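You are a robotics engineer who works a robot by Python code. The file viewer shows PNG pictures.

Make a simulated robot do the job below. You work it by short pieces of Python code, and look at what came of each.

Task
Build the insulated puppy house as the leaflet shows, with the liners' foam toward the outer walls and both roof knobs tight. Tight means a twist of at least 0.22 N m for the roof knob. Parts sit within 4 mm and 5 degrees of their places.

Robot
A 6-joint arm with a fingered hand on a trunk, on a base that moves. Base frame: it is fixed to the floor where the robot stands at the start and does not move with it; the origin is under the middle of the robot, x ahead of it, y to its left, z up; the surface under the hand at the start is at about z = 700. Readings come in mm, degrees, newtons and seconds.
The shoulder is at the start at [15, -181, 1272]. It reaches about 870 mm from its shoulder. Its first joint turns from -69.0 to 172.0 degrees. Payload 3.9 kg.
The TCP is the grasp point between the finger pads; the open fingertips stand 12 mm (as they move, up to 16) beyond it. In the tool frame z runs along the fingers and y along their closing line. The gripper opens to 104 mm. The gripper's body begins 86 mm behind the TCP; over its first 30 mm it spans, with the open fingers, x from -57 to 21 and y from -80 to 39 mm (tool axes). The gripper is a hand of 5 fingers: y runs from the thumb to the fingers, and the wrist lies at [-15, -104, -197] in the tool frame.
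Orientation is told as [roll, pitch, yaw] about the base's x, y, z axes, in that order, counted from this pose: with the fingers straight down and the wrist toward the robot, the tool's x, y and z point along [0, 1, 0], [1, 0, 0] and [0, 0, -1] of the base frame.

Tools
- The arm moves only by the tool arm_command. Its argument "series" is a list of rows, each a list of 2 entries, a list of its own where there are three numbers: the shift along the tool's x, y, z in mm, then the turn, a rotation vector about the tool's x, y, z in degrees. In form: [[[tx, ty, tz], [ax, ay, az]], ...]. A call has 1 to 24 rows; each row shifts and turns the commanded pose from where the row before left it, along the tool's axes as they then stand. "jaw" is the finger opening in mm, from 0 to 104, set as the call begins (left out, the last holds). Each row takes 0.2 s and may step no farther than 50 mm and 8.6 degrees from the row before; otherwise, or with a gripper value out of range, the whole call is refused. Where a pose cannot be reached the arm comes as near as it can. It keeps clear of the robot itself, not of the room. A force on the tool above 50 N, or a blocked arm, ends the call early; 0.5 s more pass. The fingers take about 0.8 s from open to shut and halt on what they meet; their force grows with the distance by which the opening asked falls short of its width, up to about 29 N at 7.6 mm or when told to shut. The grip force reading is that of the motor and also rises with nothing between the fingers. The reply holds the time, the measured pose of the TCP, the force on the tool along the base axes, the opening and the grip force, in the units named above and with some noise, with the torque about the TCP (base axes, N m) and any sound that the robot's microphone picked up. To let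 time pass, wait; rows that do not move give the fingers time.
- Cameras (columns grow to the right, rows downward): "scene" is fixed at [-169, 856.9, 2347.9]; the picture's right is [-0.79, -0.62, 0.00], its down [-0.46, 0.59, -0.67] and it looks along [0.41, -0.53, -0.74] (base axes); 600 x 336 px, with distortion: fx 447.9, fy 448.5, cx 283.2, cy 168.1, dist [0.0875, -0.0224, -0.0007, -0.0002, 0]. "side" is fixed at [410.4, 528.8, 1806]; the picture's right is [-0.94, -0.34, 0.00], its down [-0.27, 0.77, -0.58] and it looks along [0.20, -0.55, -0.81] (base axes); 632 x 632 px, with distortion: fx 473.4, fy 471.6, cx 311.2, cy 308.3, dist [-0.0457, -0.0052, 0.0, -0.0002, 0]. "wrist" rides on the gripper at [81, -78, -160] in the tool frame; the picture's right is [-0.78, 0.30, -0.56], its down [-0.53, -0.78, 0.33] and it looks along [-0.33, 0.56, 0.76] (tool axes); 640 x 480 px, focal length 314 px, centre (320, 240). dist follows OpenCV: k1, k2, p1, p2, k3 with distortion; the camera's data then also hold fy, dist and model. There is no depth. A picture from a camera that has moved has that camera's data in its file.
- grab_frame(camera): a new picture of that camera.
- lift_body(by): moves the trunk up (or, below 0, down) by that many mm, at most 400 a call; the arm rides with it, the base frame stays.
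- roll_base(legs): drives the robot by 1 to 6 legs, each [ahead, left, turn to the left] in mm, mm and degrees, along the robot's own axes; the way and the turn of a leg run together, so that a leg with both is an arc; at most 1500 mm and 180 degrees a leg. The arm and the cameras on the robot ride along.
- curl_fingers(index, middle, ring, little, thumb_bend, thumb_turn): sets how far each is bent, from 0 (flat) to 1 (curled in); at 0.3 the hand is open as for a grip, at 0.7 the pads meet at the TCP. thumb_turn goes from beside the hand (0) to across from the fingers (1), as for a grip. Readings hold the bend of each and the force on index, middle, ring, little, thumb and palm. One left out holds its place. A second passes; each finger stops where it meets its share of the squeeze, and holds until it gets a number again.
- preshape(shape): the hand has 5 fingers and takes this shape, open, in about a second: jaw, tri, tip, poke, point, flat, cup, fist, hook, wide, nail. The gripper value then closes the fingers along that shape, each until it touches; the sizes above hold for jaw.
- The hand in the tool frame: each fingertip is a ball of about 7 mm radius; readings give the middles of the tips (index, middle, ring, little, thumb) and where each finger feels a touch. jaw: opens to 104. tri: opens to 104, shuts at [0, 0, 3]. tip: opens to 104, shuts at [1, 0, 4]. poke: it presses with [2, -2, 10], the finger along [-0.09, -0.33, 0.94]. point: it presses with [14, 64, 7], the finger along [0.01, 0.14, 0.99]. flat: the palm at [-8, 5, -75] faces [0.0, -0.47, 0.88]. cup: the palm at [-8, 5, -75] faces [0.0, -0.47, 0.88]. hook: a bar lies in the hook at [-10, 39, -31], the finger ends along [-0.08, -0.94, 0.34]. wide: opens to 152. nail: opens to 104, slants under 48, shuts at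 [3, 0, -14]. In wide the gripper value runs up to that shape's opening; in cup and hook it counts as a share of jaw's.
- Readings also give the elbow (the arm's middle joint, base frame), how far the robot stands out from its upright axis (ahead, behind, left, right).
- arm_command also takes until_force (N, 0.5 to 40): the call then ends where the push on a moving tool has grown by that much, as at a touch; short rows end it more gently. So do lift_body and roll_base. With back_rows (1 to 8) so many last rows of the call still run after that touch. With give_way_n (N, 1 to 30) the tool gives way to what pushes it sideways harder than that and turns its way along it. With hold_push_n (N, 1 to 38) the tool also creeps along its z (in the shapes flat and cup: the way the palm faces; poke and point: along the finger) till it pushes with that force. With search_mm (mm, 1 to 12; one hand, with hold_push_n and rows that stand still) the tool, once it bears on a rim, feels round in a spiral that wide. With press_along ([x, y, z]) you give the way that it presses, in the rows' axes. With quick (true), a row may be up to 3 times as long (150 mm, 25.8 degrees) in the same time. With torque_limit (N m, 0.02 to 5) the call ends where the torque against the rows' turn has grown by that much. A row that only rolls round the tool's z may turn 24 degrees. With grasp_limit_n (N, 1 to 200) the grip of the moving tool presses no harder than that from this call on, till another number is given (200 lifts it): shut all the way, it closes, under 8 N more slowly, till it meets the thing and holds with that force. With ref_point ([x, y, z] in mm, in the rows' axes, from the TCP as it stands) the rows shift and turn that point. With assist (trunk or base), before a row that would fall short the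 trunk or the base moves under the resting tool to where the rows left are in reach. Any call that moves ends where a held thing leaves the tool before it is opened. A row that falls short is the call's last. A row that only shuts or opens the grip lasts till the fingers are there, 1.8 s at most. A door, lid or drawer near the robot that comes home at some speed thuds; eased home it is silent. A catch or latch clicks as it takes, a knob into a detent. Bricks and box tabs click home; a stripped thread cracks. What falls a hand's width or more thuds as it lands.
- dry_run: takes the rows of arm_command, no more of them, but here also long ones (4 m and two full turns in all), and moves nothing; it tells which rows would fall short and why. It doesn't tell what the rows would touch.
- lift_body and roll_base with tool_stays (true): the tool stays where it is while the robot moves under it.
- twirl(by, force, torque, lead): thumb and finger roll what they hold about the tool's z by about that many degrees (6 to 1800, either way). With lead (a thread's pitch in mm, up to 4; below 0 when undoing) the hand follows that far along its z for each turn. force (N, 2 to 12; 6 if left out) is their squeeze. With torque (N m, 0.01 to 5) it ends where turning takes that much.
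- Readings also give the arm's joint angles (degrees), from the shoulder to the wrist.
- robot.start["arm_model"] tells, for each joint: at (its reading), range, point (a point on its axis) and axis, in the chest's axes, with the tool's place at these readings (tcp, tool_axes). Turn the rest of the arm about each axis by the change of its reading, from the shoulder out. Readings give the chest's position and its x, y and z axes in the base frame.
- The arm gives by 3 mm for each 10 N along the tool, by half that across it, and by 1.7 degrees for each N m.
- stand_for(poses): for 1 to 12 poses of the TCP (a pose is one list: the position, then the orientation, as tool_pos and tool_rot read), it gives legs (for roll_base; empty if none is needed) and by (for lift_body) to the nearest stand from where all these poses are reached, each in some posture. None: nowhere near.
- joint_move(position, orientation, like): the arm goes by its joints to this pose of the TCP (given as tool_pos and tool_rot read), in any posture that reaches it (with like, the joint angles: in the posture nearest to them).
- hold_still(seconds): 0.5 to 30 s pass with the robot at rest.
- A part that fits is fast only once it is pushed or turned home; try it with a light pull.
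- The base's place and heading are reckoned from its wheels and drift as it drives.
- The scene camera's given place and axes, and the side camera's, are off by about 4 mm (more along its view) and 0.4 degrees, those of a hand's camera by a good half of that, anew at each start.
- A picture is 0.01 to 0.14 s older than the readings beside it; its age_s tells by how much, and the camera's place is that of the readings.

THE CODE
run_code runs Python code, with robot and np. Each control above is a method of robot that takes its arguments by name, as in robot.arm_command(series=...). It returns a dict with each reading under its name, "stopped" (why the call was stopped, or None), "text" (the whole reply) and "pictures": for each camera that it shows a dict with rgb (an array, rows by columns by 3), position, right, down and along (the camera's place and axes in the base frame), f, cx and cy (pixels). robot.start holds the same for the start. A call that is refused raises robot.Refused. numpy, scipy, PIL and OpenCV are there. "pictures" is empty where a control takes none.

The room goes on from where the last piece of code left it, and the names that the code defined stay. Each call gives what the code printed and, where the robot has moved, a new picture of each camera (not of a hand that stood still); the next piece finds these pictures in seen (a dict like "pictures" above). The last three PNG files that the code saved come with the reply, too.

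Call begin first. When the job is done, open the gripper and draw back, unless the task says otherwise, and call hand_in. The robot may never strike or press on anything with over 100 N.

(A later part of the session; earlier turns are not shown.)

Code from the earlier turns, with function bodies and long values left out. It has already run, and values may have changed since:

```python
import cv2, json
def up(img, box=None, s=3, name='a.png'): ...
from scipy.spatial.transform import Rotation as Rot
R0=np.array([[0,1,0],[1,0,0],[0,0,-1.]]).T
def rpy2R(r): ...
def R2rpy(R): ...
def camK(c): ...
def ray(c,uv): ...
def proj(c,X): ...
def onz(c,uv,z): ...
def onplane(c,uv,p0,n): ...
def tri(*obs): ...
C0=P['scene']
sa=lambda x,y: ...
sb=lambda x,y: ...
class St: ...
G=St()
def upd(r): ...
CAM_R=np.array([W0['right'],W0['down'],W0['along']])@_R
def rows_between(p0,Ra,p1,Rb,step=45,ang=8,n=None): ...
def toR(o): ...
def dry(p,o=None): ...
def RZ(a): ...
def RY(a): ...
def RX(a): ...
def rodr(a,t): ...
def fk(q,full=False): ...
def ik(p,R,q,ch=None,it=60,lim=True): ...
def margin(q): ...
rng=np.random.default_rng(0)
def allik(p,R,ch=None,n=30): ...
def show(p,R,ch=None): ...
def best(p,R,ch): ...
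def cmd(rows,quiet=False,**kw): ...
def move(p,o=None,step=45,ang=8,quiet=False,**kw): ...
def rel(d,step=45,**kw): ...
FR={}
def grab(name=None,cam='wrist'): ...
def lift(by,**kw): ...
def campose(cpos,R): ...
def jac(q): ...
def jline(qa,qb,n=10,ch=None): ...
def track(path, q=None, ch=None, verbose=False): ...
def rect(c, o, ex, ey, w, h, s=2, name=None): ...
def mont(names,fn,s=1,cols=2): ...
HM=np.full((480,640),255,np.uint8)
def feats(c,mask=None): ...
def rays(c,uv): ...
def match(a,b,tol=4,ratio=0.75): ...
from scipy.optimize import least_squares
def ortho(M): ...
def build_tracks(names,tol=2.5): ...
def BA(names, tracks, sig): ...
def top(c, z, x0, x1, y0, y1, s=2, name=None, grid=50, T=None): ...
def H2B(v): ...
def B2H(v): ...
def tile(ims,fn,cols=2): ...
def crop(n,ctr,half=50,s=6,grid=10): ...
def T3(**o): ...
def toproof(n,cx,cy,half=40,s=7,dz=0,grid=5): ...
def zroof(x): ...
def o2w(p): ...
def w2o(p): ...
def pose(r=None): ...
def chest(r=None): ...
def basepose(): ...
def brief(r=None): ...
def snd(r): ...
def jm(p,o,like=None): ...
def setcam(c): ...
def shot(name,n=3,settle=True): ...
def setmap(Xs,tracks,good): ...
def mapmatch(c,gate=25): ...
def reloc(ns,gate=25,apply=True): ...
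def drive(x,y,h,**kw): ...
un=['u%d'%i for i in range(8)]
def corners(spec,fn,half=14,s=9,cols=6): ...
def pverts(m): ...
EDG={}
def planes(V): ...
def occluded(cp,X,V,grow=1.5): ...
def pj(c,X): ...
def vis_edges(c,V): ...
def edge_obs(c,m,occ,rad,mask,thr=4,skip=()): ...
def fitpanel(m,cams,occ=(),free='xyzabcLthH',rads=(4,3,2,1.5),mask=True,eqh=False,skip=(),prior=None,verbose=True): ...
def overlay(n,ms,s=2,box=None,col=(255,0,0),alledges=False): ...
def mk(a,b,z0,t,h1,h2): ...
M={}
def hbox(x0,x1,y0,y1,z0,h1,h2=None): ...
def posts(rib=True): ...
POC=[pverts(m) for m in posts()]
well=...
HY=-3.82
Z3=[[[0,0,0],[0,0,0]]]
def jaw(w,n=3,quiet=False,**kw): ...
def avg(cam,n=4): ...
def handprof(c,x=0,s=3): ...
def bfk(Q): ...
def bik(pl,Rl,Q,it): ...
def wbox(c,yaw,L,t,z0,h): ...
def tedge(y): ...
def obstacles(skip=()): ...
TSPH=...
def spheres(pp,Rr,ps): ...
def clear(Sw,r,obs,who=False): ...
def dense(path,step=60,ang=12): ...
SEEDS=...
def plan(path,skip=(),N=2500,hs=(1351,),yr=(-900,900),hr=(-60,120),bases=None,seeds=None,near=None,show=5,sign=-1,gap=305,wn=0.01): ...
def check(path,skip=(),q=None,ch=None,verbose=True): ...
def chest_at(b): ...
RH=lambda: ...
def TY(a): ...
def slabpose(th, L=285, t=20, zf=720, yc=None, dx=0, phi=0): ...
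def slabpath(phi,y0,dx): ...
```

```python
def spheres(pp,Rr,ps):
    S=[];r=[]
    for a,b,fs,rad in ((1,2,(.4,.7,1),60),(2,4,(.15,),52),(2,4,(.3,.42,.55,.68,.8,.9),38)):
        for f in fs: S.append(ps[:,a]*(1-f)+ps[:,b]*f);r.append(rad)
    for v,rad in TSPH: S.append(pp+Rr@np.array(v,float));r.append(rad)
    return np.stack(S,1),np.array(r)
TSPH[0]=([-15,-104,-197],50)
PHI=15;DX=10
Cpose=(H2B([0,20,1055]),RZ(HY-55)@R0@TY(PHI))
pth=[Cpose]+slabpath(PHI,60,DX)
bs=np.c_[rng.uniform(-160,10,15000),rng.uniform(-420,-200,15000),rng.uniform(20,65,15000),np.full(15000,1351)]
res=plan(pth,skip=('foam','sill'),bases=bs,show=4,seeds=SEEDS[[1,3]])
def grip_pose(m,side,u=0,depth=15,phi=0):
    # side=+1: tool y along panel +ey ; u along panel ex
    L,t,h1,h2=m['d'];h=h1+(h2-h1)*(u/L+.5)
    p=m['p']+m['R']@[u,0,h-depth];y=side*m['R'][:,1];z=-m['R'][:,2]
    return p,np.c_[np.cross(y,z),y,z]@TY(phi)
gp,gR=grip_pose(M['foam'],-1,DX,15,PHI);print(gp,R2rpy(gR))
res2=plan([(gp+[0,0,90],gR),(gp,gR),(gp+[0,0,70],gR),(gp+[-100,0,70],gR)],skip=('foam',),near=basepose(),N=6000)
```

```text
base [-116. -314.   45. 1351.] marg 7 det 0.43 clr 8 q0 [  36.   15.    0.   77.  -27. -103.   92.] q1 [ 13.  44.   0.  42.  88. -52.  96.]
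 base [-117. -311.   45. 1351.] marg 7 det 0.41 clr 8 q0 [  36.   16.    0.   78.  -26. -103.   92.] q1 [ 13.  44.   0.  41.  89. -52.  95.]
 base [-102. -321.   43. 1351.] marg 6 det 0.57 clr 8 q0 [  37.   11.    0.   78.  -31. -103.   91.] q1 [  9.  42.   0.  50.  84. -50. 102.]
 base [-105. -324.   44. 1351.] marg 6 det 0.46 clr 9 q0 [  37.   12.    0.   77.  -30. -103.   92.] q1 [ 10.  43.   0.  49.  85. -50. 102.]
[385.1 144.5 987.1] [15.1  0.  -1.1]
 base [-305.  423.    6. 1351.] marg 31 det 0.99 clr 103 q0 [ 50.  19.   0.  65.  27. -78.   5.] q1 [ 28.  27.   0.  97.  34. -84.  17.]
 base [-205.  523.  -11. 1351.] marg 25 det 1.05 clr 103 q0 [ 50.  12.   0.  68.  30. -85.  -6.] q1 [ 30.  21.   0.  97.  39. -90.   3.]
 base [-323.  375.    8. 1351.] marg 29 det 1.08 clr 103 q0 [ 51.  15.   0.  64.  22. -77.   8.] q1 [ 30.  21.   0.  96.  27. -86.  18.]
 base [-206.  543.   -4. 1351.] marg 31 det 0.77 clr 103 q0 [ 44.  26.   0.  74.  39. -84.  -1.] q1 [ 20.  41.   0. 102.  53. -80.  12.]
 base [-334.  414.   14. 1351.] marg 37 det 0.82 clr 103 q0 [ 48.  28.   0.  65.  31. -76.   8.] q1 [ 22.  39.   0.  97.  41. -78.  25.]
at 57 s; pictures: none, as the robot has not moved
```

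```python
def snd(r):
    for l in r['text'].split('\n'):
        k=l.split(':')[0].strip()
        if k not in ('mean force','time_s','tool_pos','tool_rot','wrist_force','moment','opening','grasp_force','shape','bend','finger forces','fingertips','joint angles','elbow','trunk travel left (down, up)','robot x, y, heading','stands out','chest position','chest axes',"joints allow a turn about the tool's z of") and l.strip(): print('   >>',l)
def perr(p,R):
    a,b=pose();return np.array(p)-a,np.degrees(Rot.from_matrix(R@b.T).as_rotvec())
def fine(p,o=None,tol=0.5,atol=0.12,n=4,**kw):
    R=pose()[1] if o is None else toR(o)
    for i in range(n):
        e,a=perr(p,R)
        if np.linalg.norm(e)<tol and np.linalg.norm(a)<atol: break
        p0,Ra=pose()
        r=cmd(rows_between(p0,Ra,np.array(p,float),R)+Z3,quiet=True,**kw)
        if r['stopped']: print('STOP',r['stopped']);break
    e,a=perr(p,R);print('fine err',e,a.round(2).tolist(),'F',G.r['wrist_force'])
def go(path,skip=(),step=40,ang=7,force=False,**kw):
    if not check(path,skip) and not force: raise RuntimeError('path check failed')
    for p,o in path:
        r=move(p,o,step=step,ang=ang,quiet=True,**kw)
        if r['stopped']: brief();raise RuntimeError('stopped: '+str(r['stopped']))
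    brief()
def handmask(w):
    m=np.full((480,640),255,np.uint8)
    a=np.clip((w-8)/37,0,1.3);ft=np.array([293,283])+a*np.array([8,-28]);th=np.array([296,305])+a*np.array([-22,38])
    cv2.fillPoly(m,[np.array([ft+[-6,-8],(340,214),(395,172),(440,172),(620,300),(640,300),(640,480),(490,480),(425,362),(345,398),th+[6,30],th+[-6,0],th+[5,-16],ft+[0,16]]).astype(np.int32)],0)
    return m
_shot=shot
def shot(name,n=3,settle=True,held=None):
    c=_shot(name,n,settle);w=G.r['opening']
    c['mask']=handmask(w) if w<70 else HM.copy()
    fm=c['mask'].copy()
    if held is not None:
        V=pverts(held);K,_,Rc,p=camK(c)
        X=np.concatenate([V[e[0]]+np.linspace(0,1,30)[:,None]*(V[e[1]]-V[e[0]]) for e in EDG]);X=X[(X-p)@Rc[2]>20]
        z=np.zeros_like(fm);cv2.fillConvexPoly(z,cv2.convexHull(pj(c,X).astype(np.int32)),255);fm[cv2.dilate(z,np.ones((13,13),np.uint8))>0]=0
    feats(c,fm);return c
go([(gp+[0,0,90],gR)],jaw=50)
shot('f0');reloc('f0')
m=fitpanel(M['foam'],['f0'],POC,free='xyc')
print(m['p']-M['foam']['p'])
overlay('f0',[M['foam']]+posts(False),1.6).save('a.png')
```

```text
[ 385.1  144.5 1077.1] q [ 35.  21.   0.  93.  32. -89.  11.] ok True marg 19 det 1.09 clr 90 ('foam', 16)
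t 59.5 pos [ 383.6  146.4 1076.8] H [-224.2  413.5 1076.8] rot [15.7  0.  -1.1] F [0.6, -0.4, 0.1] M [-0.01, -0.03, 0.0] open 48.8 gf 0.0 ff [0.1, 0.0, 0.0, 0.1, 0.0, 0.1] J [ 35  22   0  91  33 -88  10] | stop: None
reloc n 207 inl 193 med 0.60 shift at cam [2.2 0.3] yaw -0.14
D [3.9, -9.75, -0.64] base [-201.1  458.6    0.2]
fit n 199 med 0.20 p [387.  133.4 701.8] rpy [0.02, -0.1, 89.08] d [281.5  20.  300.3 300.3] sd {'x': 0.2, 'y': 0.1, 'c': 0.2}
[ 2.1 -1.6 -0. ]
at 60 s; pictures: scene, wrist, side, a.png
```

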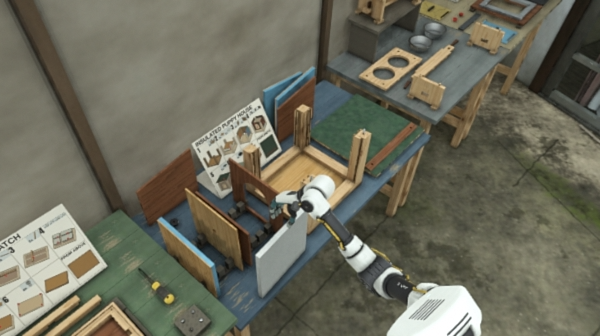

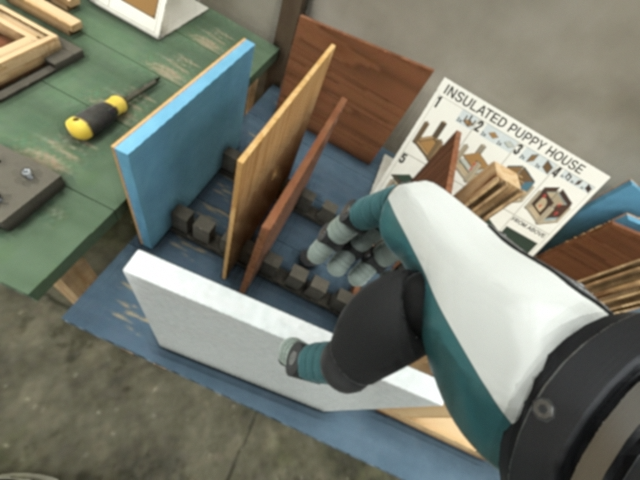

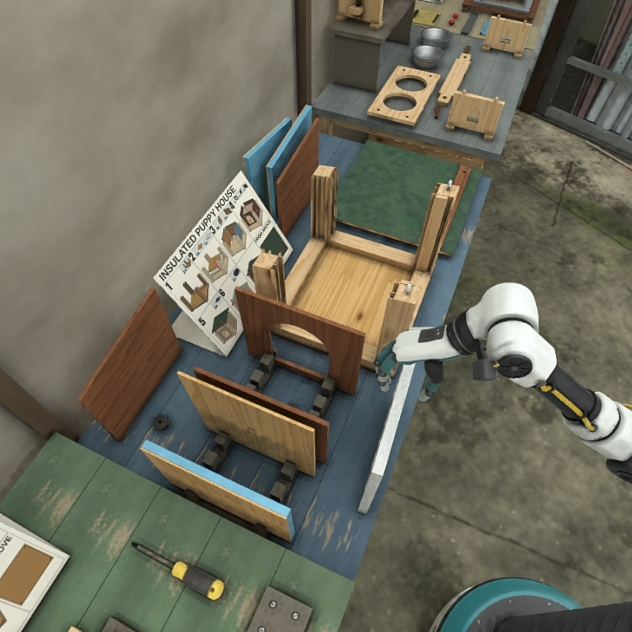

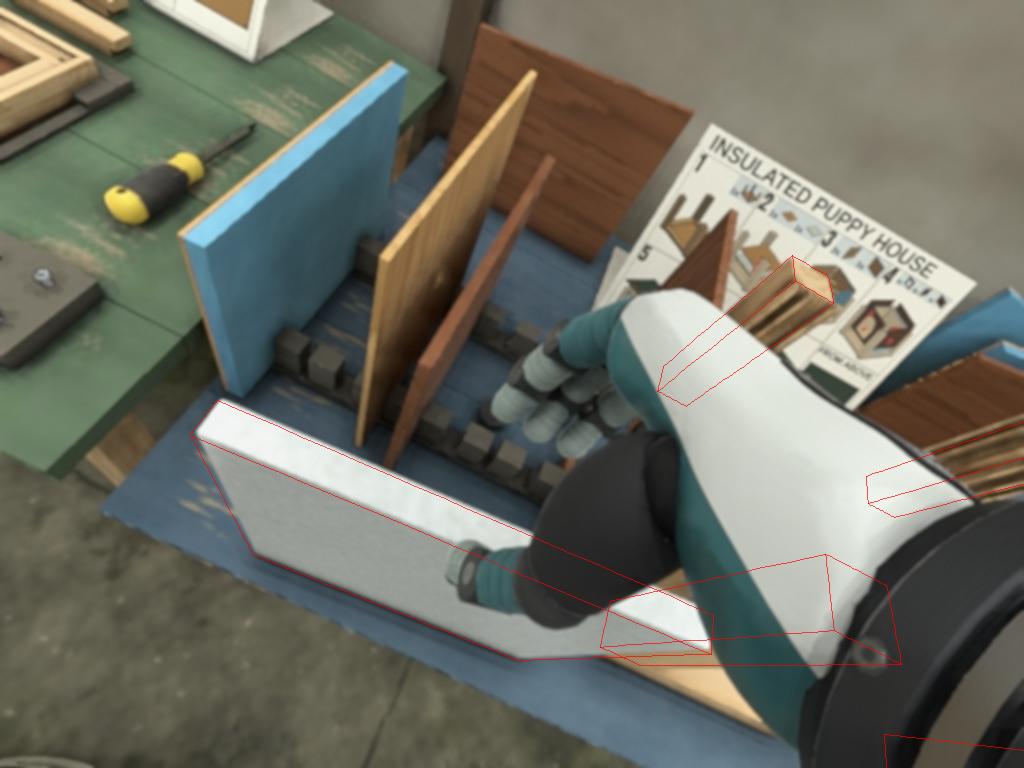

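```python
for i in range(3):
    r=robot.grab_frame(camera='wrist');c=r['pictures']['wrist'];print(r['tool_pos'],r['tool_rot'],c['position'],np.round(c['along'],4).tolist())
def pnp(c,gate=12,sp=2.5,sr=0.3):
    X,uv=mapmatch(c,gate);p,Rc=c['raw'];Rc=ortho(Rc)
    def res(x):
        Y=(X-p-x[:3])@(Rc@Rot.from_rotvec(np.radians(x[3:])).as_matrix().T).T
        return np.r_[(313.6*Y[:,:2]/Y[:,2:]+[319.5,239.5]-uv).ravel(),0.4*x[:3]/sp,0.4*x[3:]/sr]
    s=least_squares(res,np.zeros(6),loss='cauchy',f_scale=2);s=least_squares(res,s.x,loss='cauchy',f_scale=.7)
    rn=np.linalg.norm(s.fun[:-6].reshape(-1,2),axis=1)
    print('pnp n',len(rn),'med %.2f'%np.median(rn),'dp',s.x[:3],'dr',s.x[3:].round(2).tolist())
    c['position']=p+s.x[:3];c['right'],c['down'],c['along']=Rc@Rot.from_rotvec(np.radians(s.x[3:])).as_matrix().T
    return s.x
pnp(FR['f0'])
m=fitpanel(M['foam'],['f0'],POC,free='xyc');print(m['p']-M['foam']['p'])
for n in ['v0','v1','v2','v3','v4','v5','v6']+un+['f0']:
    c=FR[n];p,R=c['tool'];Rc=np.array([c['right'],c['down'],c['along']])
    print(n,'raw',R.T@(c['raw'][0]-p),np.degrees(Rot.from_matrix((c['raw'][1]@R).T@CAM_R).as_rotvec()).round(2).tolist(),'fit',R.T@(c['position']-p),np.degrees(Rot.from_matrix((Rc@R).T@CAM_R).as_rotvec()).round(2).tolist())
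```

```text
Traceback (most recent call last):
  File "code36", line 3, in <module>
    r=robot.grab_frame(camera='wrist');c=r['pictures']['wrist'];print(r['tool_pos'],r['tool_rot'],c['position'],np.round(c['along'],4).tolist())
                                                                      ~^^^^^^^^^^^^
KeyError: 'tool_pos'
at 60 s; pictures: none, as the robot has not moved
```

```python
for i in range(3):
    r=robot.grab_frame(camera='wrist');c=r['pictures']['wrist'];print(np.round(c['position'],2).tolist(),np.round(c['along'],4).tolist())
    r=upd(robot.hold_still(seconds=.5));print(r['tool_pos'],r['tool_rot'])
def pnp(c,gate=12,sp=2.5,sr=0.3):
    X,uv=mapmatch(c,gate);p,Rc=c['raw'];Rc=ortho(Rc)
    def res(x):
        Y=(X-p-x[:3])@(Rc@Rot.from_rotvec(np.radians(x[3:])).as_matrix().T).T
        return np.r_[(313.6*Y[:,:2]/Y[:,2:]+[319.5,239.5]-uv).ravel(),0.4*x[:3]/sp,0.4*x[3:]/sr]
    s=least_squares(res,np.zeros(6),loss='cauchy',f_scale=2);s=least_squares(res,s.x,loss='cauchy',f_scale=.7)
    rn=np.linalg.norm(s.fun[:-6].reshape(-1,2),axis=1)
    print('pnp n',len(rn),'med %.2f'%np.median(rn),'dp',s.x[:3],'dr',s.x[3:].round(2).tolist())
    c['position']=p+s.x[:3];c['right'],c['down'],c['along']=Rc@Rot.from_rotvec(np.radians(s.x[3:])).as_matrix().T
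    return s.x
pnp(FR['f0'])
m=fitpanel(M['foam'],['f0'],POC,free='xyc');print(m['p']-M['foam']['p'])
for n in ['v0','v1','v2','v3','v4','v5','v6']+un+['f0']:
    c=FR[n];p,R=c['tool'];Rc=np.array([c['right'],c['down'],c['along']])
    print(n,'raw',R.T@(c['raw'][0]-p),np.degrees(Rot.from_matrix((c['raw'][1]@R).T@CAM_R).as_rotvec()).round(2).tolist(),'fit',R.T@(c['position']-p),np.degrees(Rot.from_matrix((Rc@R).T@CAM_R).as_rotvec()).round(2).tolist())
```

```text
[303.2, 194.1, 1251.7] [0.5541, -0.1224, -0.8233]
[380.1, 160.3, 1076.8] [15.7, 0.0, -0.6]
[303.2, 194.1, 1251.6] [0.5542, -0.1225, -0.8233]
[380.1, 160.3, 1076.8] [15.7, 0.0, -0.6]
[303.2, 194.1, 1251.6] [0.5541, -0.1225, -0.8233]
[380.1, 160.4, 1076.8] [15.7, 0.0, -0.6]
pnp n 208 med 0.41 dp [-2.2  0.   1.8] dr [0.03, 0.01, 0.05]
fit n 199 med 0.12 p [385.1 134.5 701.8] rpy [0.02, -0.1, 88.98] d [281.5  20.  300.3 300.3] sd {'x': 0.2, 'y': 0.0, 'c': 0.1}
[ 0.2 -0.5 -0. ]
v0 raw [  80.   -78.4 -160.4] [-0.11, 0.14, 0.0] fit [  78.9  -77.9 -160.5] [-0.17, 0.07, 0.02]
v1 raw [  78.6  -77.9 -160.5] [-0.19, 0.17, 0.09] fit [  78.3  -77.8 -160. ] [-0.19, 0.16, 0.1]
v2 raw [  80.4  -77.5 -160.1] [-0.1, -0.04, 0.04] fit [  79.7  -77.9 -160. ] [-0.17, 0.02, 0.05]
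v3 raw [  80.7  -77.8 -160.4] [-0.19, 0.27, -0.05] fit [  79.9  -78.1 -160.2] [-0.22, 0.12, 0.01]
v4 raw [  79.9  -78.7 -159.7] [-0.12, 0.05, -0.04] fit [  79.8  -78.8 -160.1] [-0.15, 0.07, 0.01]
v5 raw [  77.8  -78.4 -159.8] [-0.08, 0.05, -0.13] fit [  77.5  -78.1 -160.3] [-0.12, 0.06, -0.13]
v6 raw [  79.6  -78.8 -161.1] [-0.04, 0.12, -0.04] fit [  79.4  -79.  -160.9] [-0.09, 0.06, 0.01]
u0 raw [  79.3  -80.3 -159.6] [-0.14, 0.21, 0.2] fit [  79.7  -81.2 -159.7] [-0.22, 0.06, 0.21]
u1 raw [  80.1  -79.1 -160.5] [-0.25, 0.17, 0.07] fit [  80.6  -79.7 -161.2] [-0.14, 0.06, 0.18]
u2 raw [  78.7  -80.1 -159.9] [-0.1, 0.2, 0.1] fit [  79.9  -80.5 -160.7] [-0.15, 0.06, 0.2]
u3 raw [  78.8  -78.3 -159. ] [-0.13, 0.06, -0.03] fit [  80.9  -79.8 -159.8] [-0.18, -0.04, 0.12]
u4 raw [  80.7  -79.9 -161.2] [-0.15, -0.01, -0.02] fit [  82.3  -80.3 -160.9] [-0.16, -0.02, 0.05]
u5 raw [  81.5  -77.  -158.3] [-0.09, 0.08, -0.07] fit [  80.8  -77.2 -159.5] [-0.1, 0.04, 0.04]
u6 raw [  81.1  -78.4 -159.7] [-0.05, 0.03, 0.07] fit [  79.7  -78.3 -160.2] [-0.12, 0.05, 0.14]
u7 raw [  79.4  -78.4 -161.3] [-0.01, 0.02, 0.04] fit [  79.6  -79.  -160.8] [-0.08, -0.04, 0.09]
f0 raw [  79.   -77.2 -159.5] [-0.07, 0.06, 0.04] fit [  79.4  -79.4 -161.2] [-0.04, 0.08, -0.01]
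at 62 s; pictures: scene, wrist, side
```

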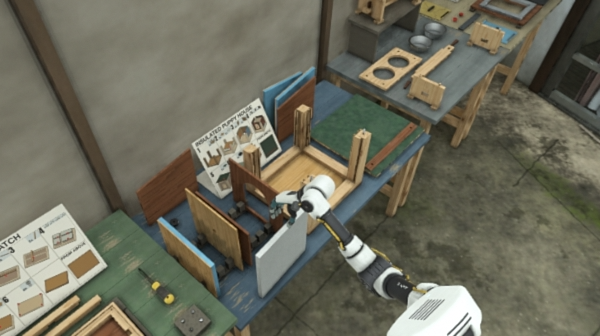

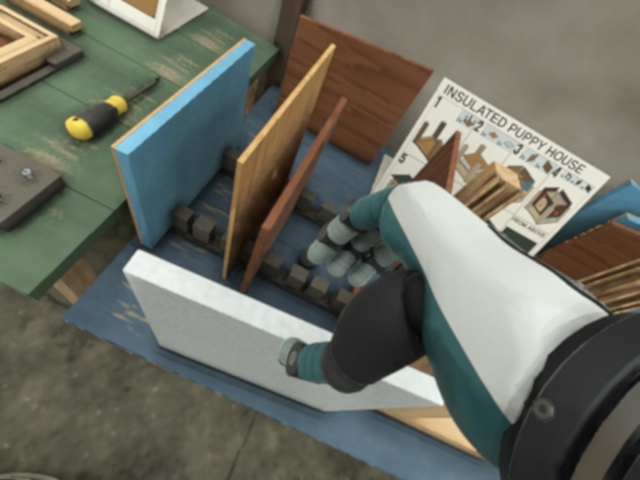

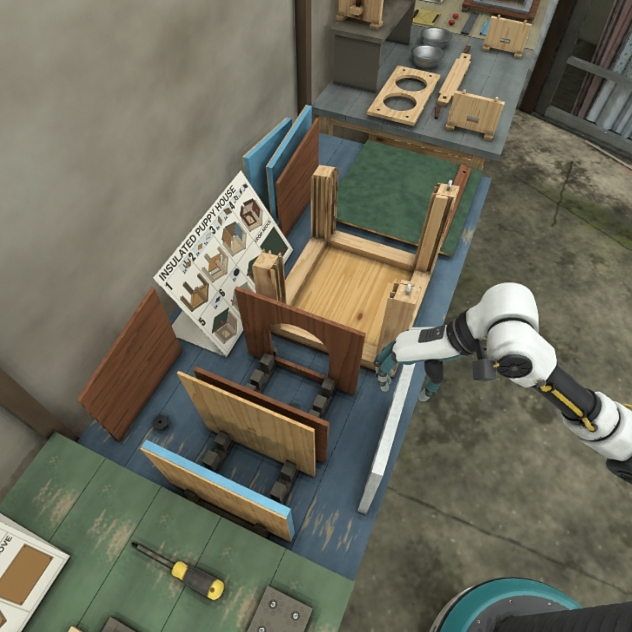

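```python
MP=np.array([79.7,-78.8,-160.3]);MR=ortho(CAM_R)@Rot.from_rotvec(np.radians([-0.14,0.06,0.05])).as_matrix()
G.dp=np.zeros(3);G.dR=np.eye(3)
def pose0(r=None):
    r=r or G.r
    return o2w(r['tool_pos']), RZ(G.D[2])@rpy2R(r['tool_rot'])
def pose(r=None):
    p,R=pose0(r);return p+G.dp,G.dR@R
def camtool(c):
    R=ortho(np.array([c['right'],c['down'],c['along']])).T@MR
    return c['position']-R@MP,R
def loc(name,held=None,gate=25,new=True):
    c=shot(name,held=held) if new else FR[name]
    s=reloc(name,gate)
    if s is not None: pnp(c)
    p,R=camtool(c);c['tool']=(p,R);p0,Ra=pose0();G.dp=p-p0;G.dR=R@Ra.T
    print('tool corr',G.dp,np.degrees(Rot.from_matrix(G.dR).as_rotvec()).round(2).tolist())
    return c
loc('f0',new=False)
fine(gp+[0,0,50],gR)
move(gp,gR,step=15,until_force=3)
fine(gp,gR)
jaw(28,2)
r=jaw(0,6,grasp_limit_n=18);print(r['fingertips'])
```

```text
reloc n 207 inl 193 med 0.60 shift at cam [-0. -0.] yaw 0.00
D [3.9, -9.75, -0.64] base [-201.1  458.6    0.2]
pnp n 208 med 0.41 dp [-2.2  0.   1.8] dr [0.03, 0.01, 0.05]
tool corr [-0.2 -0.2  0.9] [0.14, -0.17, -0.09]
fine err [ 0.9  0.4 -0.3] [-0.74, 0.1, -0.23] F [0.6, -0.3, 0.7]
t 66.3 pos [385.5 145.5 988.2] H [-222.2  412.7  988.2] rot [14.6  0.  -1.2] F [-0.4, -0.8, -0.1] M [-0.03, 0.0, 0.0] open 48.8 gf 0.1 ff [0.1, 0.0, 0.1, 0.0, 0.1, 0.1] J [ 29  19   0  84  31 -76   5] | stop: None
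fine err [-0.4 -0.1  0.1] [-0.24, 0.29, 0.17] F [0.9, -1.1, -0.2]
t 70.4 pos [385.7 144.8 987. ] H [-221.9  412.   987. ] rot [15.3 -0.3 -1.2] F [-0.4, 0.6, -0.3] M [0.03, 0.0, 0.0] open 27.3 gf 0.0 ff [0.1, 0.0, 0.0, 0.0, 0.0, 0.0] J [ 29  20   0  84  32 -76   5] | stop: None
t 72.1 pos [385.6 144.8 986.9] H [-222.   412.   986.9] rot [15.3 -0.3 -1.2] F [-0.3, -0.4, 0.7] M [-0.01, 0.01, -0.01] open 11.4 gf 18.2 ff [10.8, 5.9, 0.7, 0.4, 17.7, 0.1] J [ 29  20   0  84  32 -76   5] | stop: None
   >> touch: [[5.0, 9.8, 3.9], [-9.8, 7.9, 4.3], [-27.2, 6.9, -0.3], [-41.7, 5.6, -11.5], [1.3, -10.2, 2.3]]
[[4.6, 13.0, 4.2], [-11.2, 12.8, 4.5], [-27.7, 11.8, 0.7], [-43.2, 12.1, -12.1], [2.3, -15.0, 2.4]]
at 72 s; pictures: scene, wrist, side
```

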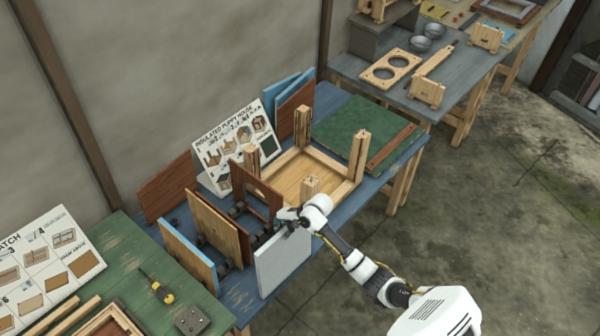

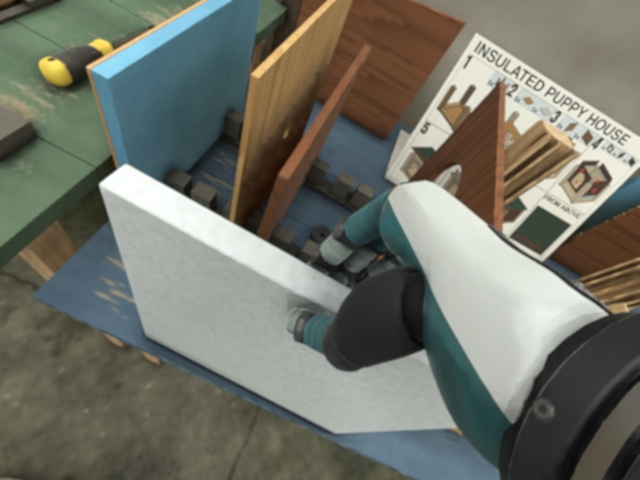

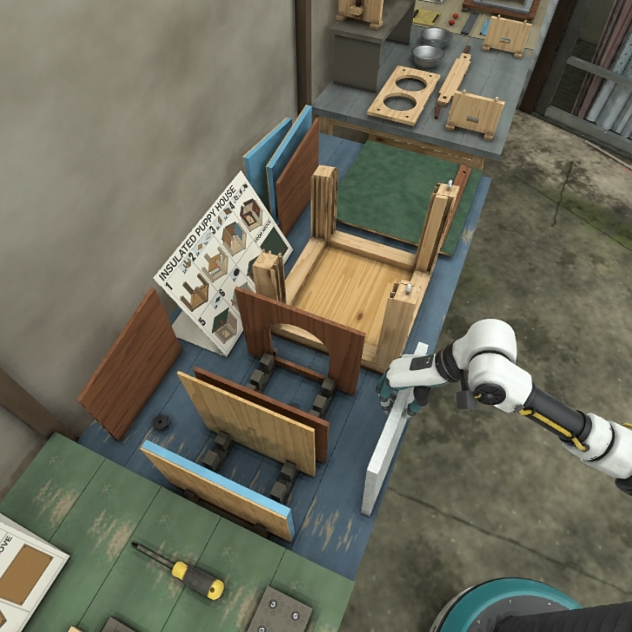

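```python
def attach(m):
    p,R=pose();G.h={'p':R.T@(m['p']-p),'R':R.T@m['R'],'d':m['d'].copy()}
def heldw(pr=None):
    p,R=pr or pose();return {'p':p+R@G.h['p'],'R':R@G.h['R'],'d':G.h['d'].copy()}
def rpyw(m): return Rot.from_matrix(m['R']).as_euler('xyz',degrees=True).round(2).tolist()
def fithand(c,rads=(8,6,4,3,2,1.5),occ=(),init=None,tries=True):
    pr=camtool(c);m0=init or heldw(pr)
    m=fitpanel(m0,[c],occ,free='xyzabc',rads=rads)
    p,R=pr;h={'p':R.T@(m['p']-p),'R':R.T@m['R'],'d':m['d'].copy()}
    dr=np.degrees(Rot.from_matrix(G.h['R'].T@h['R']).as_rotvec())
    print('in hand: TCP in panel',h['R'].T@(-h['p']),'turn since last (panel axes)',dr.round(2).tolist(),'bottom shift',G.h['R'].T@(h['p']-G.h['p']))
    G.h=h;return m
M['foam']['d']=np.array([280.6,20,300.3,300.3])
attach(M['foam']);foam0=M.pop('foam')
move(gp+[0,0,20],gR,step=8);move(gp+[-15,0,68],gR,step=20)
c=loc('f1',held=heldw())
m=fithand(c,rads=(14,10,8,6,4,3,2,1.5))
overlay('f1',[m],1.6).save('a.png')
```

```text
t 73.2 pos [ 385.5  144.2 1007.5] H [-222.1  411.4 1007.5] rot [15.1  0.2 -0.8] F [0.1, -0.4, -0.5] M [0.01, 0.01, 0.02] open 11.3 gf 18.6 ff [10.8, 5.7, 0.6, 1.4, 18.6, 0.0] J [ 30  20   0  86  32 -79   6] | stop: None
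   >> touch: [[5.3, 10.7, 3.1], [-9.9, 7.6, 4.2], [-26.5, 6.1, -0.9], [-41.4, 4.9, -11.9], [1.0, -10.3, 2.8]]
t 74.1 pos [ 367.7  144.4 1057.2] H [-239.9  410.4 1057.2] rot [15.2  0.1 -1.5] F [-0.2, 0.5, -0.8] M [0.01, -0.02, -0.04] open 11.3 gf 18.2 ff [10.7, 5.9, 0.9, 1.5, 18.9, 0.0] J [ 30  23   0  95  33 -87  11] | stop: None
   >> touch: [[4.8, 10.3, 4.0], [-11.4, 8.8, 4.3], [-25.5, 6.7, -0.8], [-41.4, 4.6, -12.7], [1.0, -10.5, 2.2]]
reloc n 194 inl 187 med 0.51 shift at cam [ 0.3 -0.5] yaw -0.01
D [4.16, -10.25, -0.65] base [-200.8  458.2    0.2]
pnp n 195 med 0.39 dp [-0.9  1.   1.3] dr [-0.02, 0.04, -0.02]
tool corr [-1.1  1.7  1.4] [0.04, -0.26, 0.02]
fit n 175 med 0.09 p [351.6 136.  771.4] rpy [2.52, 0.21, 84.12] d [280.6  20.  300.3 300.3] sd {'x': 0.3, 'y': 0.1, 'z': 0.3, 'a': 0.1, 'b': 0.2, 'c': 0.2}
in hand: TCP in panel [ 10.5  -2.1 286.4] turn since last (panel axes) [2.1, -0.01, -4.72] bottom shift [ 0.4 13.1 -1. ]
at 75 s; pictures: scene, wrist, side, a.png
```

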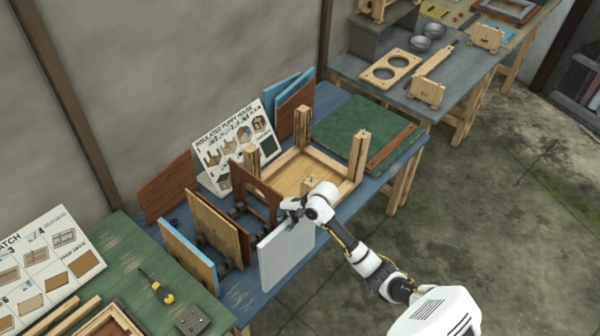

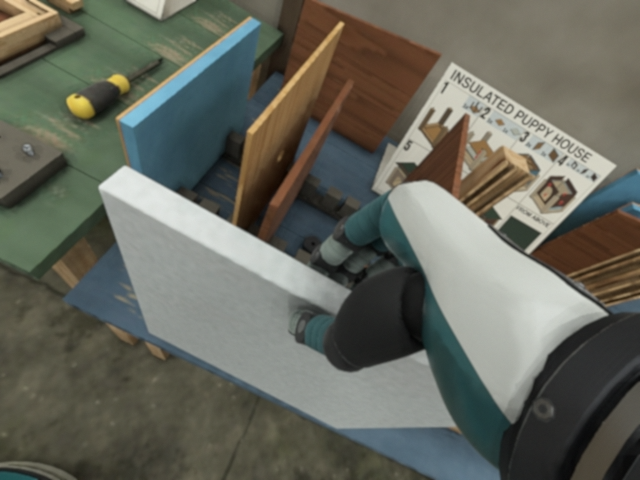

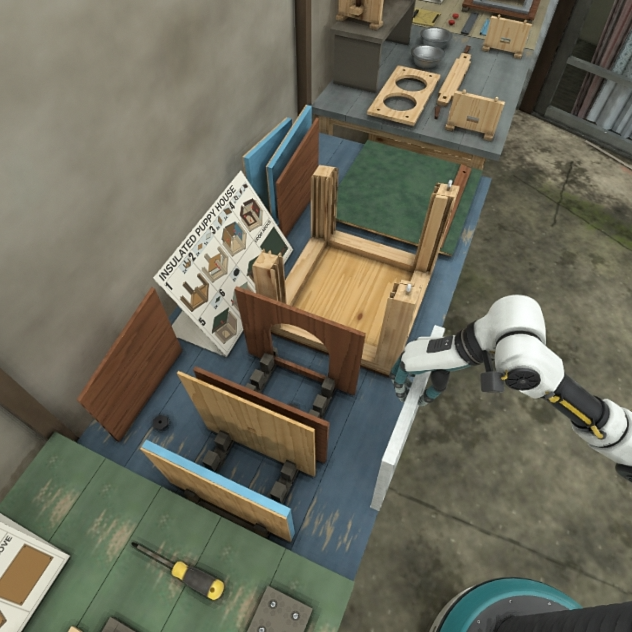

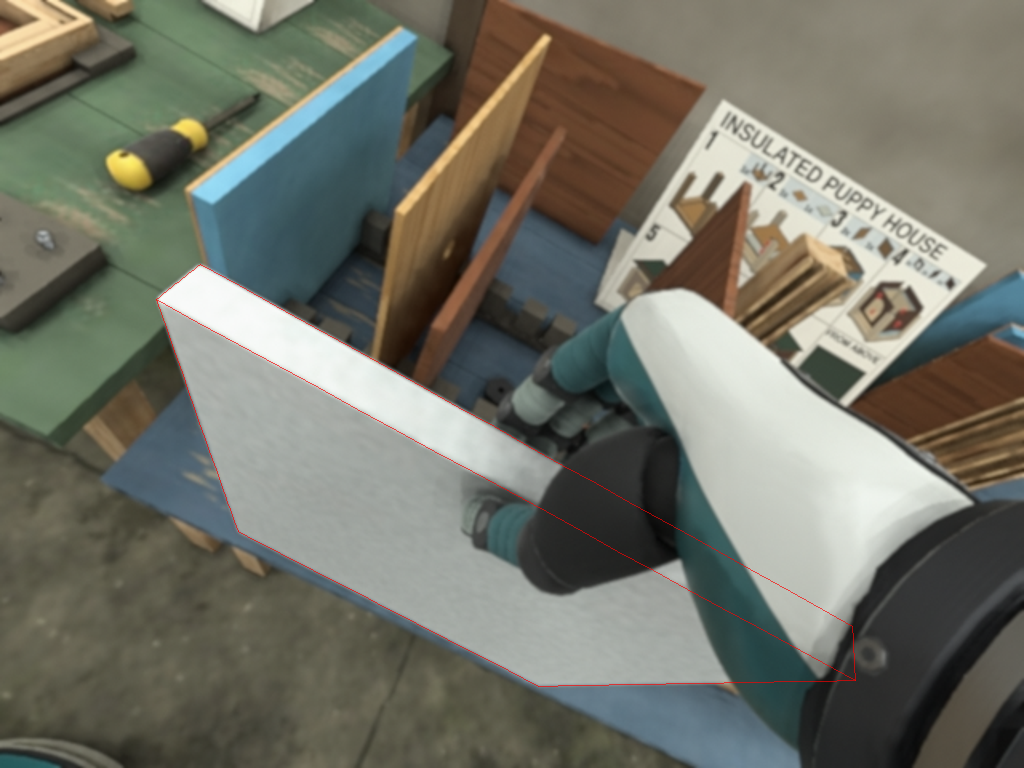

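```python
for uv in [(599,335),(599,200),(450,335),(599,100)]: print(onz(C0,uv,0))
def tool_for(p,R):
    Rt=R@G.h['R'].T;return np.array(p)-Rt@G.h['p'],Rt
def slab(th,yc=None,zf=720.5,x=0,dz=0,yaw=0):
    t=G.h['d'][1];s,c=np.sin(np.radians(th)),np.cos(np.radians(th))
    corner=np.array([x,152-t*s if yc is None else yc,zf+dz])
    return tool_for(H2B(corner+np.array([0,s,c])*t/2),RZ(HY+yaw)@RX(90-th))
def laypath(y0,zf=720.5):
    return [slab(90,10,zf,dz=50,yaw=40),slab(88,y0,zf,dz=45)]+[slab(t,y0,zf) for t in (88,75,60,45)]+[slab(t,None,zf) for t in (40,30,20,14)]
for y0 in (50,80):
    bs=np.c_[rng.uniform(-160,10,12000),rng.uniform(-420,-200,12000),rng.uniform(20,65,12000),np.full(12000,1351)]
    res=plan(laypath(y0),skip=('sill',),bases=bs,show=4,seeds=SEEDS[[1,3]])
```

```text
[-849.3 -894.1    0. ]
[ -632.6 -1830.6     0. ]
[-271.1 -418.7    0. ]
[ -374.8 -2882.7     0. ]
 base [-148. -361.   55. 1351.] marg 9 det 0.26 clr 11 q0 [ 35.  26.   0.  74. -19. -98.  91.] q1 [ 10.  47.   0.  36.  97. -44.  91.]
 base [-122. -372.   50. 1351.] marg 8 det 0.50 clr 9 q0 [ 37.  16.   0.  74. -27. -97.  89.] q1 [  5.  44.   0.  52.  85. -41. 104.]
 base [-107. -381.   49. 1351.] marg 7 det 0.59 clr 9 q0 [ 38.  12.   0.  74. -31. -98.  88.] q1 [  3.  42.   0.  58.  79. -41. 110.]
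 base [-102. -386.   48. 1351.] marg 7 det 0.61 clr 9 q0 [ 38.  11.   0.  74. -32. -98.  88.] q1 [  3.  41.   0.  59.  77. -41. 112.]
 base [-135. -343.   53. 1351.] marg 9 det 0.33 clr 12 q0 [ 32.  26.   0.  79. -18. -99.  90.] q1 [  5.  48.   0.  42.  98. -43.  93.]
 base [-140. -331.   54. 1351.] marg 9 det 0.24 clr 12 q0 [ 31.  28.   0.  80. -16. -99.  91.] q1 [  8.  48.   0.  35. 101. -46.  87.]
 base [-148. -339.   56. 1351.] marg 9 det 0.18 clr 14 q0 [  29.   32.    0.   80.  -13. -100.   93.] q1 [  8.  50.   0.  31. 104. -46.  84.]
 base [-124. -349.   52. 1351.] marg 8 det 0.43 clr 12 q0 [  33.   22.    0.   79.  -22. -100.   89.] q1 [  2.  47.   0.  49.  93. -41.  99.]
at 75 s; pictures: none, as the robot has not moved
```

```python
BS=np.array([-118,-355,51.])
def rel_to(b_from,b_to,pr):
    # pose pr given for base b_from -> the same robot-relative pose at base b_to
    Rr=RZ(b_to[2]-b_from[2]);return Rr@(pr[0]-[b_from[0],b_from[1],0])+[b_to[0],b_to[1],0],Rr@pr[1]
G.dp=np.zeros(3);G.dR=np.eye(3)
drive(-480,458,0.2)
carry=laypath(65)[0]
c1=rel_to(BS,basepose(),carry);print(c1[0],R2rpy(c1[1]))
go([c1],step=30,ang=6)
drive(-490,-355,0)
```

```text
t 77.1 pos [  79.3  146.5 1057.4] H [-527.7  393.3 1057.4] rot [15.1  0.4 -1.3] F [0.1, -0.2, -0.8] M [0.02, 0.01, -0.01] open 10.9 gf 18.2 ff [10.3, 5.6, 1.0, 2.0, 19.1, 0.0] J [ 30  23   0  95  34 -87  11] | stop: None
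   >> touch: [[5.4, 9.9, 4.4], [-11.3, 7.9, 3.7], [-27.6, 7.2, 0.1], [-42.9, 6.3, -11.9], [0.1, -11.0, 2.8]]
base [-490.2  460.5    0.1]
[  32.7  -28.  1056.9] [  15.2   -2.4 -100.2]
    [  32.7  -28.  1056.9] q [  33.   19.    0.   81.  -25. -101.   89.] ok True marg 14 det 0.97 clr 321 ('post1', 16)
   >> touch: [[6.8, 7.8, 3.8], [-12.4, 7.8, 3.6], [-28.1, 7.7, 0.3], [-42.9, 5.5, -11.9], [-1.2, -11.6, 2.6]]
t 80.9 pos [  35.   -29.3 1056.4] H [-560.2  215.  1056.4] rot [  15.1   -2.6 -100.2] F [0.1, 0.1, 0.0] M [0.0, -0.01, 0.03] open 10.8 gf 18.3 ff [9.2, 5.4, 0.8, 2.4, 17.9, 0.1] J [  34   19    0   79  -25 -100   89] | stop: None
t 86.9 pos [  39.8 -828.4 1057.1] H [-502.2 -582.1 1057.1] rot [ 15.3  -2.6 -99.1] F [-0.1, 1.1, -0.5] M [0.0, -0.02, -0.01] open 11.0 gf 18.3 ff [9.8, 5.3, 2.0, 1.7, 18.7, 0.1] J [  34   18    0   80  -26 -100   88] | stop: None
   >> touch: [[6.4, 8.0, 3.7], [-10.7, 6.4, 3.5], [-26.6, 5.4, 0.3], [-43.2, 4.4, -12.1], [-0.5, -12.4, 3.5]]
base [-489.1 -346.1    0.8]
at 87 s; pictures: scene, wrist, side
```

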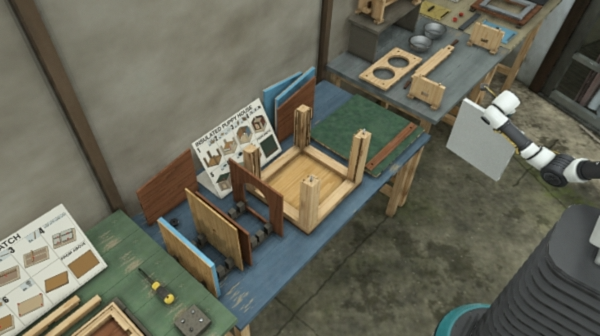

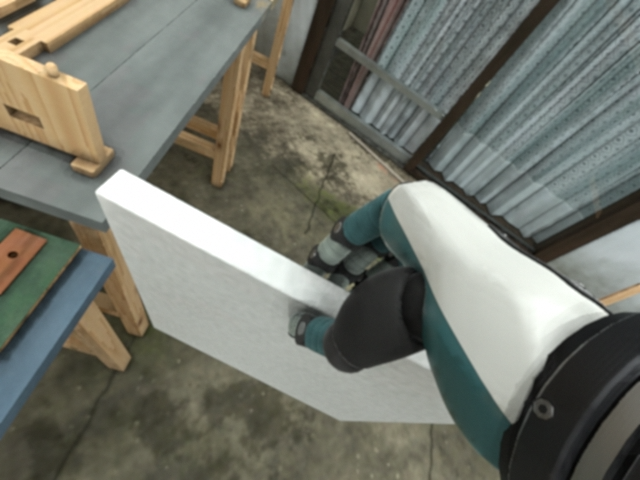

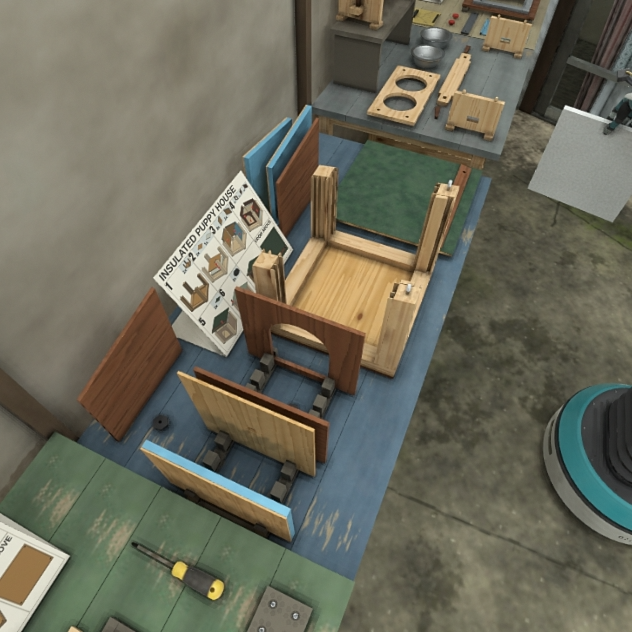

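```python
drive(-550,-350,51)
c=loc('f2',held=heldw(),gate=45)
m=fithand(c,rads=(12,8,6,4,3,2,1.5))
overlay('f2',[m]+posts(False),1.6).save('a.png');print(B2H(pverts(m)[0]),B2H(pverts(m)[2]))
```

```text
t 90.5 pos [ 152.5 -244.7 1058.2] H [-428.7    7.8 1058.2] rot [ 15.1  -2.6 -48.1] F [0.5, 0.7, 0.4] M [-0.01, -0.03, 0.04] open 9.5 gf 18.2 ff [8.5, 5.4, 1.5, 1.9, 17.4, 0.0] J [  34   18    0   80  -26 -100   88] | stop: None
   >> touch: [[6.2, 9.2, 3.8], [-11.4, 7.3, 4.3], [-26.0, 5.8, -0.2], [-41.8, 5.0, -11.8], [-0.5, -12.5, 4.2]]
base [-548.3 -349.7   51.9]
reloc n 34 inl 27 med 0.49 shift at cam [ -1.2 -10.7] yaw -1.34
D [6.42, -18.15, -1.99] base [-553.9 -344.5   50.4]
pnp n 33 med 0.40 dp [ 0.5 -2.3 -1.5] dr [0.1, -0.07, 0.11]
tool corr [ 3.1 -2.1 -1.6] [0.15, -0.39, -0.03]
fit n 176 med 0.05 p [ 152.9 -273.6  769.9] rpy [-3.27, -0.35, 36.9] d [280.6  20.  300.3 300.3] sd {'x': 0.3, 'y': 0.1, 'z': 0.3, 'a': 0.1, 'b': 0.3, 'c': 0.2}
in hand: TCP in panel [ 11.   -3.8 286.8] turn since last (panel axes) [-2.94, -0.01, 0.98] bottom shift [ -0.4 -13.2  -0.1]
[-526.2 -120.   769.6] [-313.5   63.   771.3]
at 91 s; pictures: scene, wrist, side, a.png
```

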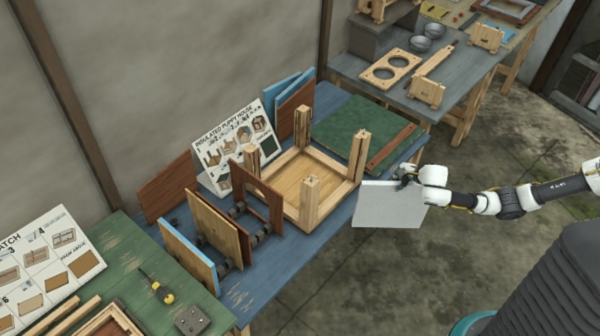

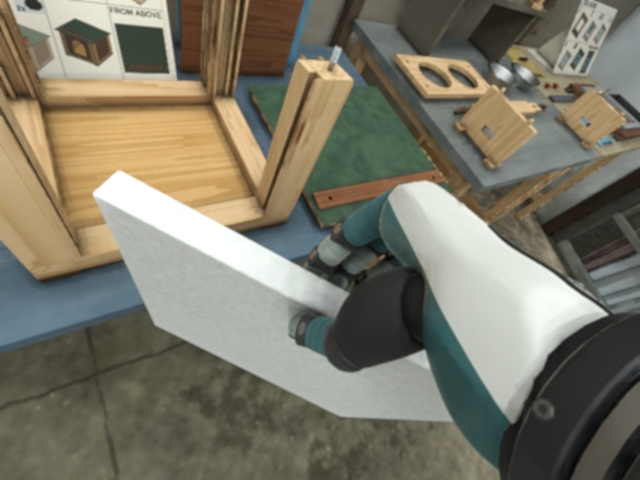

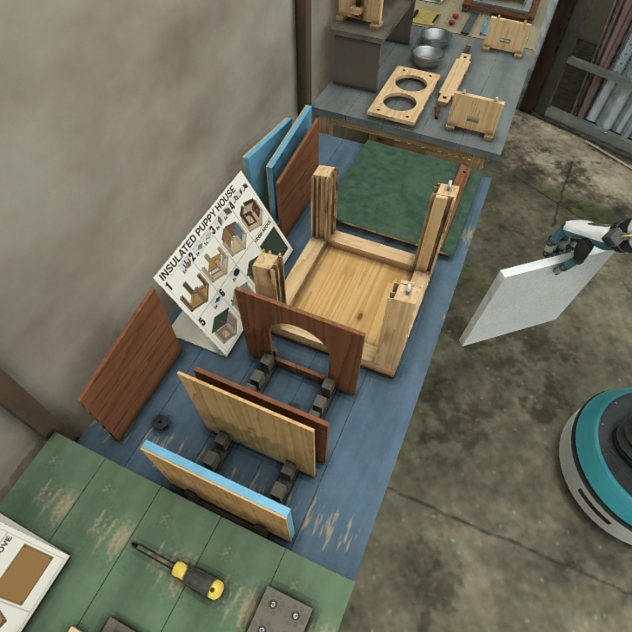

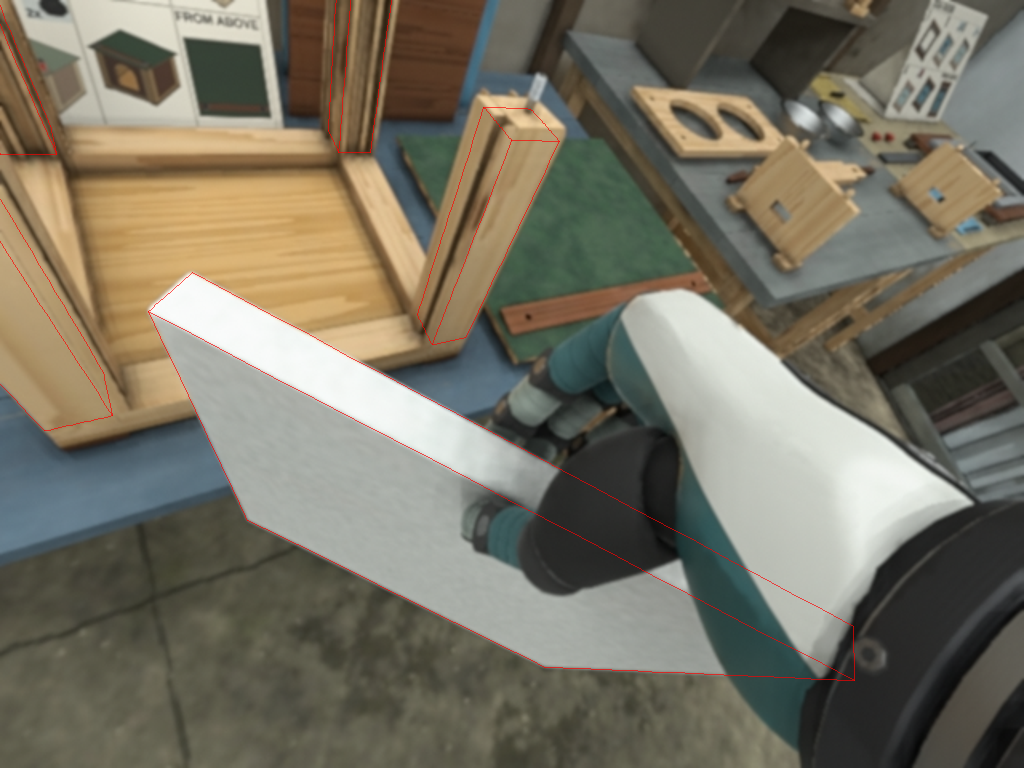

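```python
def snd(r):
    for l in r['text'].split('\n'):
        k=l.split(':')[0].strip()
        if k not in ('touch','mean force','time_s','tool_pos','tool_rot','wrist_force','moment','opening','grasp_force','shape','bend','finger forces','fingertips','joint angles','elbow','trunk travel left (down, up)','robot x, y, heading','stands out','chest position','chest axes',"joints allow a turn about the tool's z of") and l.strip(): print('   >>',l)
def hrep(m=None):
    m=m or heldw();V=pverts(m);Hc=np.array([B2H(v) for v in V])
    print('held: bottom ends',Hc[:2].mean(0),Hc[2:4].mean(0),'top ends',Hc[6:].mean(0),Hc[4:6].mean(0),'rpy(H)',Rot.from_matrix(RZ(-HY)@m['R']).as_euler('xyz',degrees=True).round(2).tolist())
rel([0,15,3],quiet=True)
drive(-118,-355,50.4,until_force=4)
c=loc('f3',held=heldw())
m=fithand(c,occ=POC);hrep(m)
overlay('f3',[m,well]+posts(False),1.6).save('a.png')
check(laypath(65),skip=('sill',))
```

```text
t 101.4 pos [ 598.  -237.2 1056.2] H [  15.4   45.  1056.2] rot [ 15.6  -2.7 -49. ] F [0.3, 0.1, -0.5] M [0.0, 0.0, -0.02] open 9.7 gf 18.1 ff [9.7, 5.4, 0.7, 1.4, 17.3, 0.1] J [ 36  16   0  76 -27 -99  89] | stop: None
base [-112.4 -352.2   51. ]
reloc n 198 inl 168 med 0.53 shift at cam [-3.1 -3.9] yaw -0.35
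D [4.13, -18.67, -2.34] base [-116.8 -352.    50.7]
pnp n 201 med 0.52 dp [-0.9  0.8  0.1] dr [-0.09, -0.06, -0.02]
tool corr [ 0.6 -1.1  0.2] [-0.23, -0.17, -0.11]
fit n 179 med 0.08 p [ 587.4 -254.4  771.6] rpy [-2.44, 0.19, 35.06] d [280.6  20.  300.3 300.3] sd {'x': 0.3, 'y': 0.1, 'z': 0.3, 'a': 0.1, 'b': 0.3, 'c': 0.2}
in hand: TCP in panel [ 10.5  -3.4 286.7] turn since last (panel axes) [1.0, 0.34, -1.9] bottom shift [-0.9  5.   0.2]
held: bottom ends [-103.3  -60.9  772. ] [115.1 115.2 771.1] top ends [-110.6  -50.4 1072. ] [ 107.8  125.8 1071.1] rpy(H) [-2.44, 0.19, 38.88]
    [ 591.5 -257.7 1057.2] q [  33.   20.    0.   82.  -22. -101.   88.] ok True marg 14 det 1.28 clr 86 ('post0', 3)
    [ 594.3 -220.3 1052.3] q [  55.   11.    0.   42.  -32. -109.  127.] ok True marg 6 det 1.22 clr 97 ('post0', 2)
    [ 594.3 -220.3 1007.3] q [  54.   11.    0.   37.  -31. -103.  131.] ok True marg 9 det 1.11 clr 90 ('post1', 12)
    [ 590.  -284.6  999.1] q [  36.   22.    0.   70.  -11. -109.  130.] ok True marg 6 det 1.26 clr 77 ('post0', 3)
    [ 585.3 -354.2  972.1] q [  13.   42.    0.   91.   24. -100.  145.] ok True marg 7 det 0.80 clr 56 ('post0', 3)
    [ 581.3 -414.5  927.9] q [-16.  65.   0.  95.  52. -61. 159.] ok True marg 13 det 0.37 clr 46 ('post0', 11)
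    [ 585.1 -357.8  909.9] q [ -3.  50.   0.  89.  44. -67. 152.] ok True marg 17 det 0.55 clr 30 ('post0', 8)
    [ 583.3 -384.5  869.6] q [-10.  52.   0.  83.  56. -48. 146.] ok True marg 22 det 0.60 clr 14 ('post0', 9)
    [ 582.  -403.5  824.8] q [ -8.  49.   0.  69.  76. -38. 123.] ok True marg 35 det 0.54 clr 27 ('post0', 10)
    [ 581.5 -410.9  796.3] q [ -1.  46.   0.  54.  94. -38. 100.] ok True marg 52 det 0.47 clr 49 ('table', 16)
at 102 s; pictures: scene, wrist, side, a.png
```

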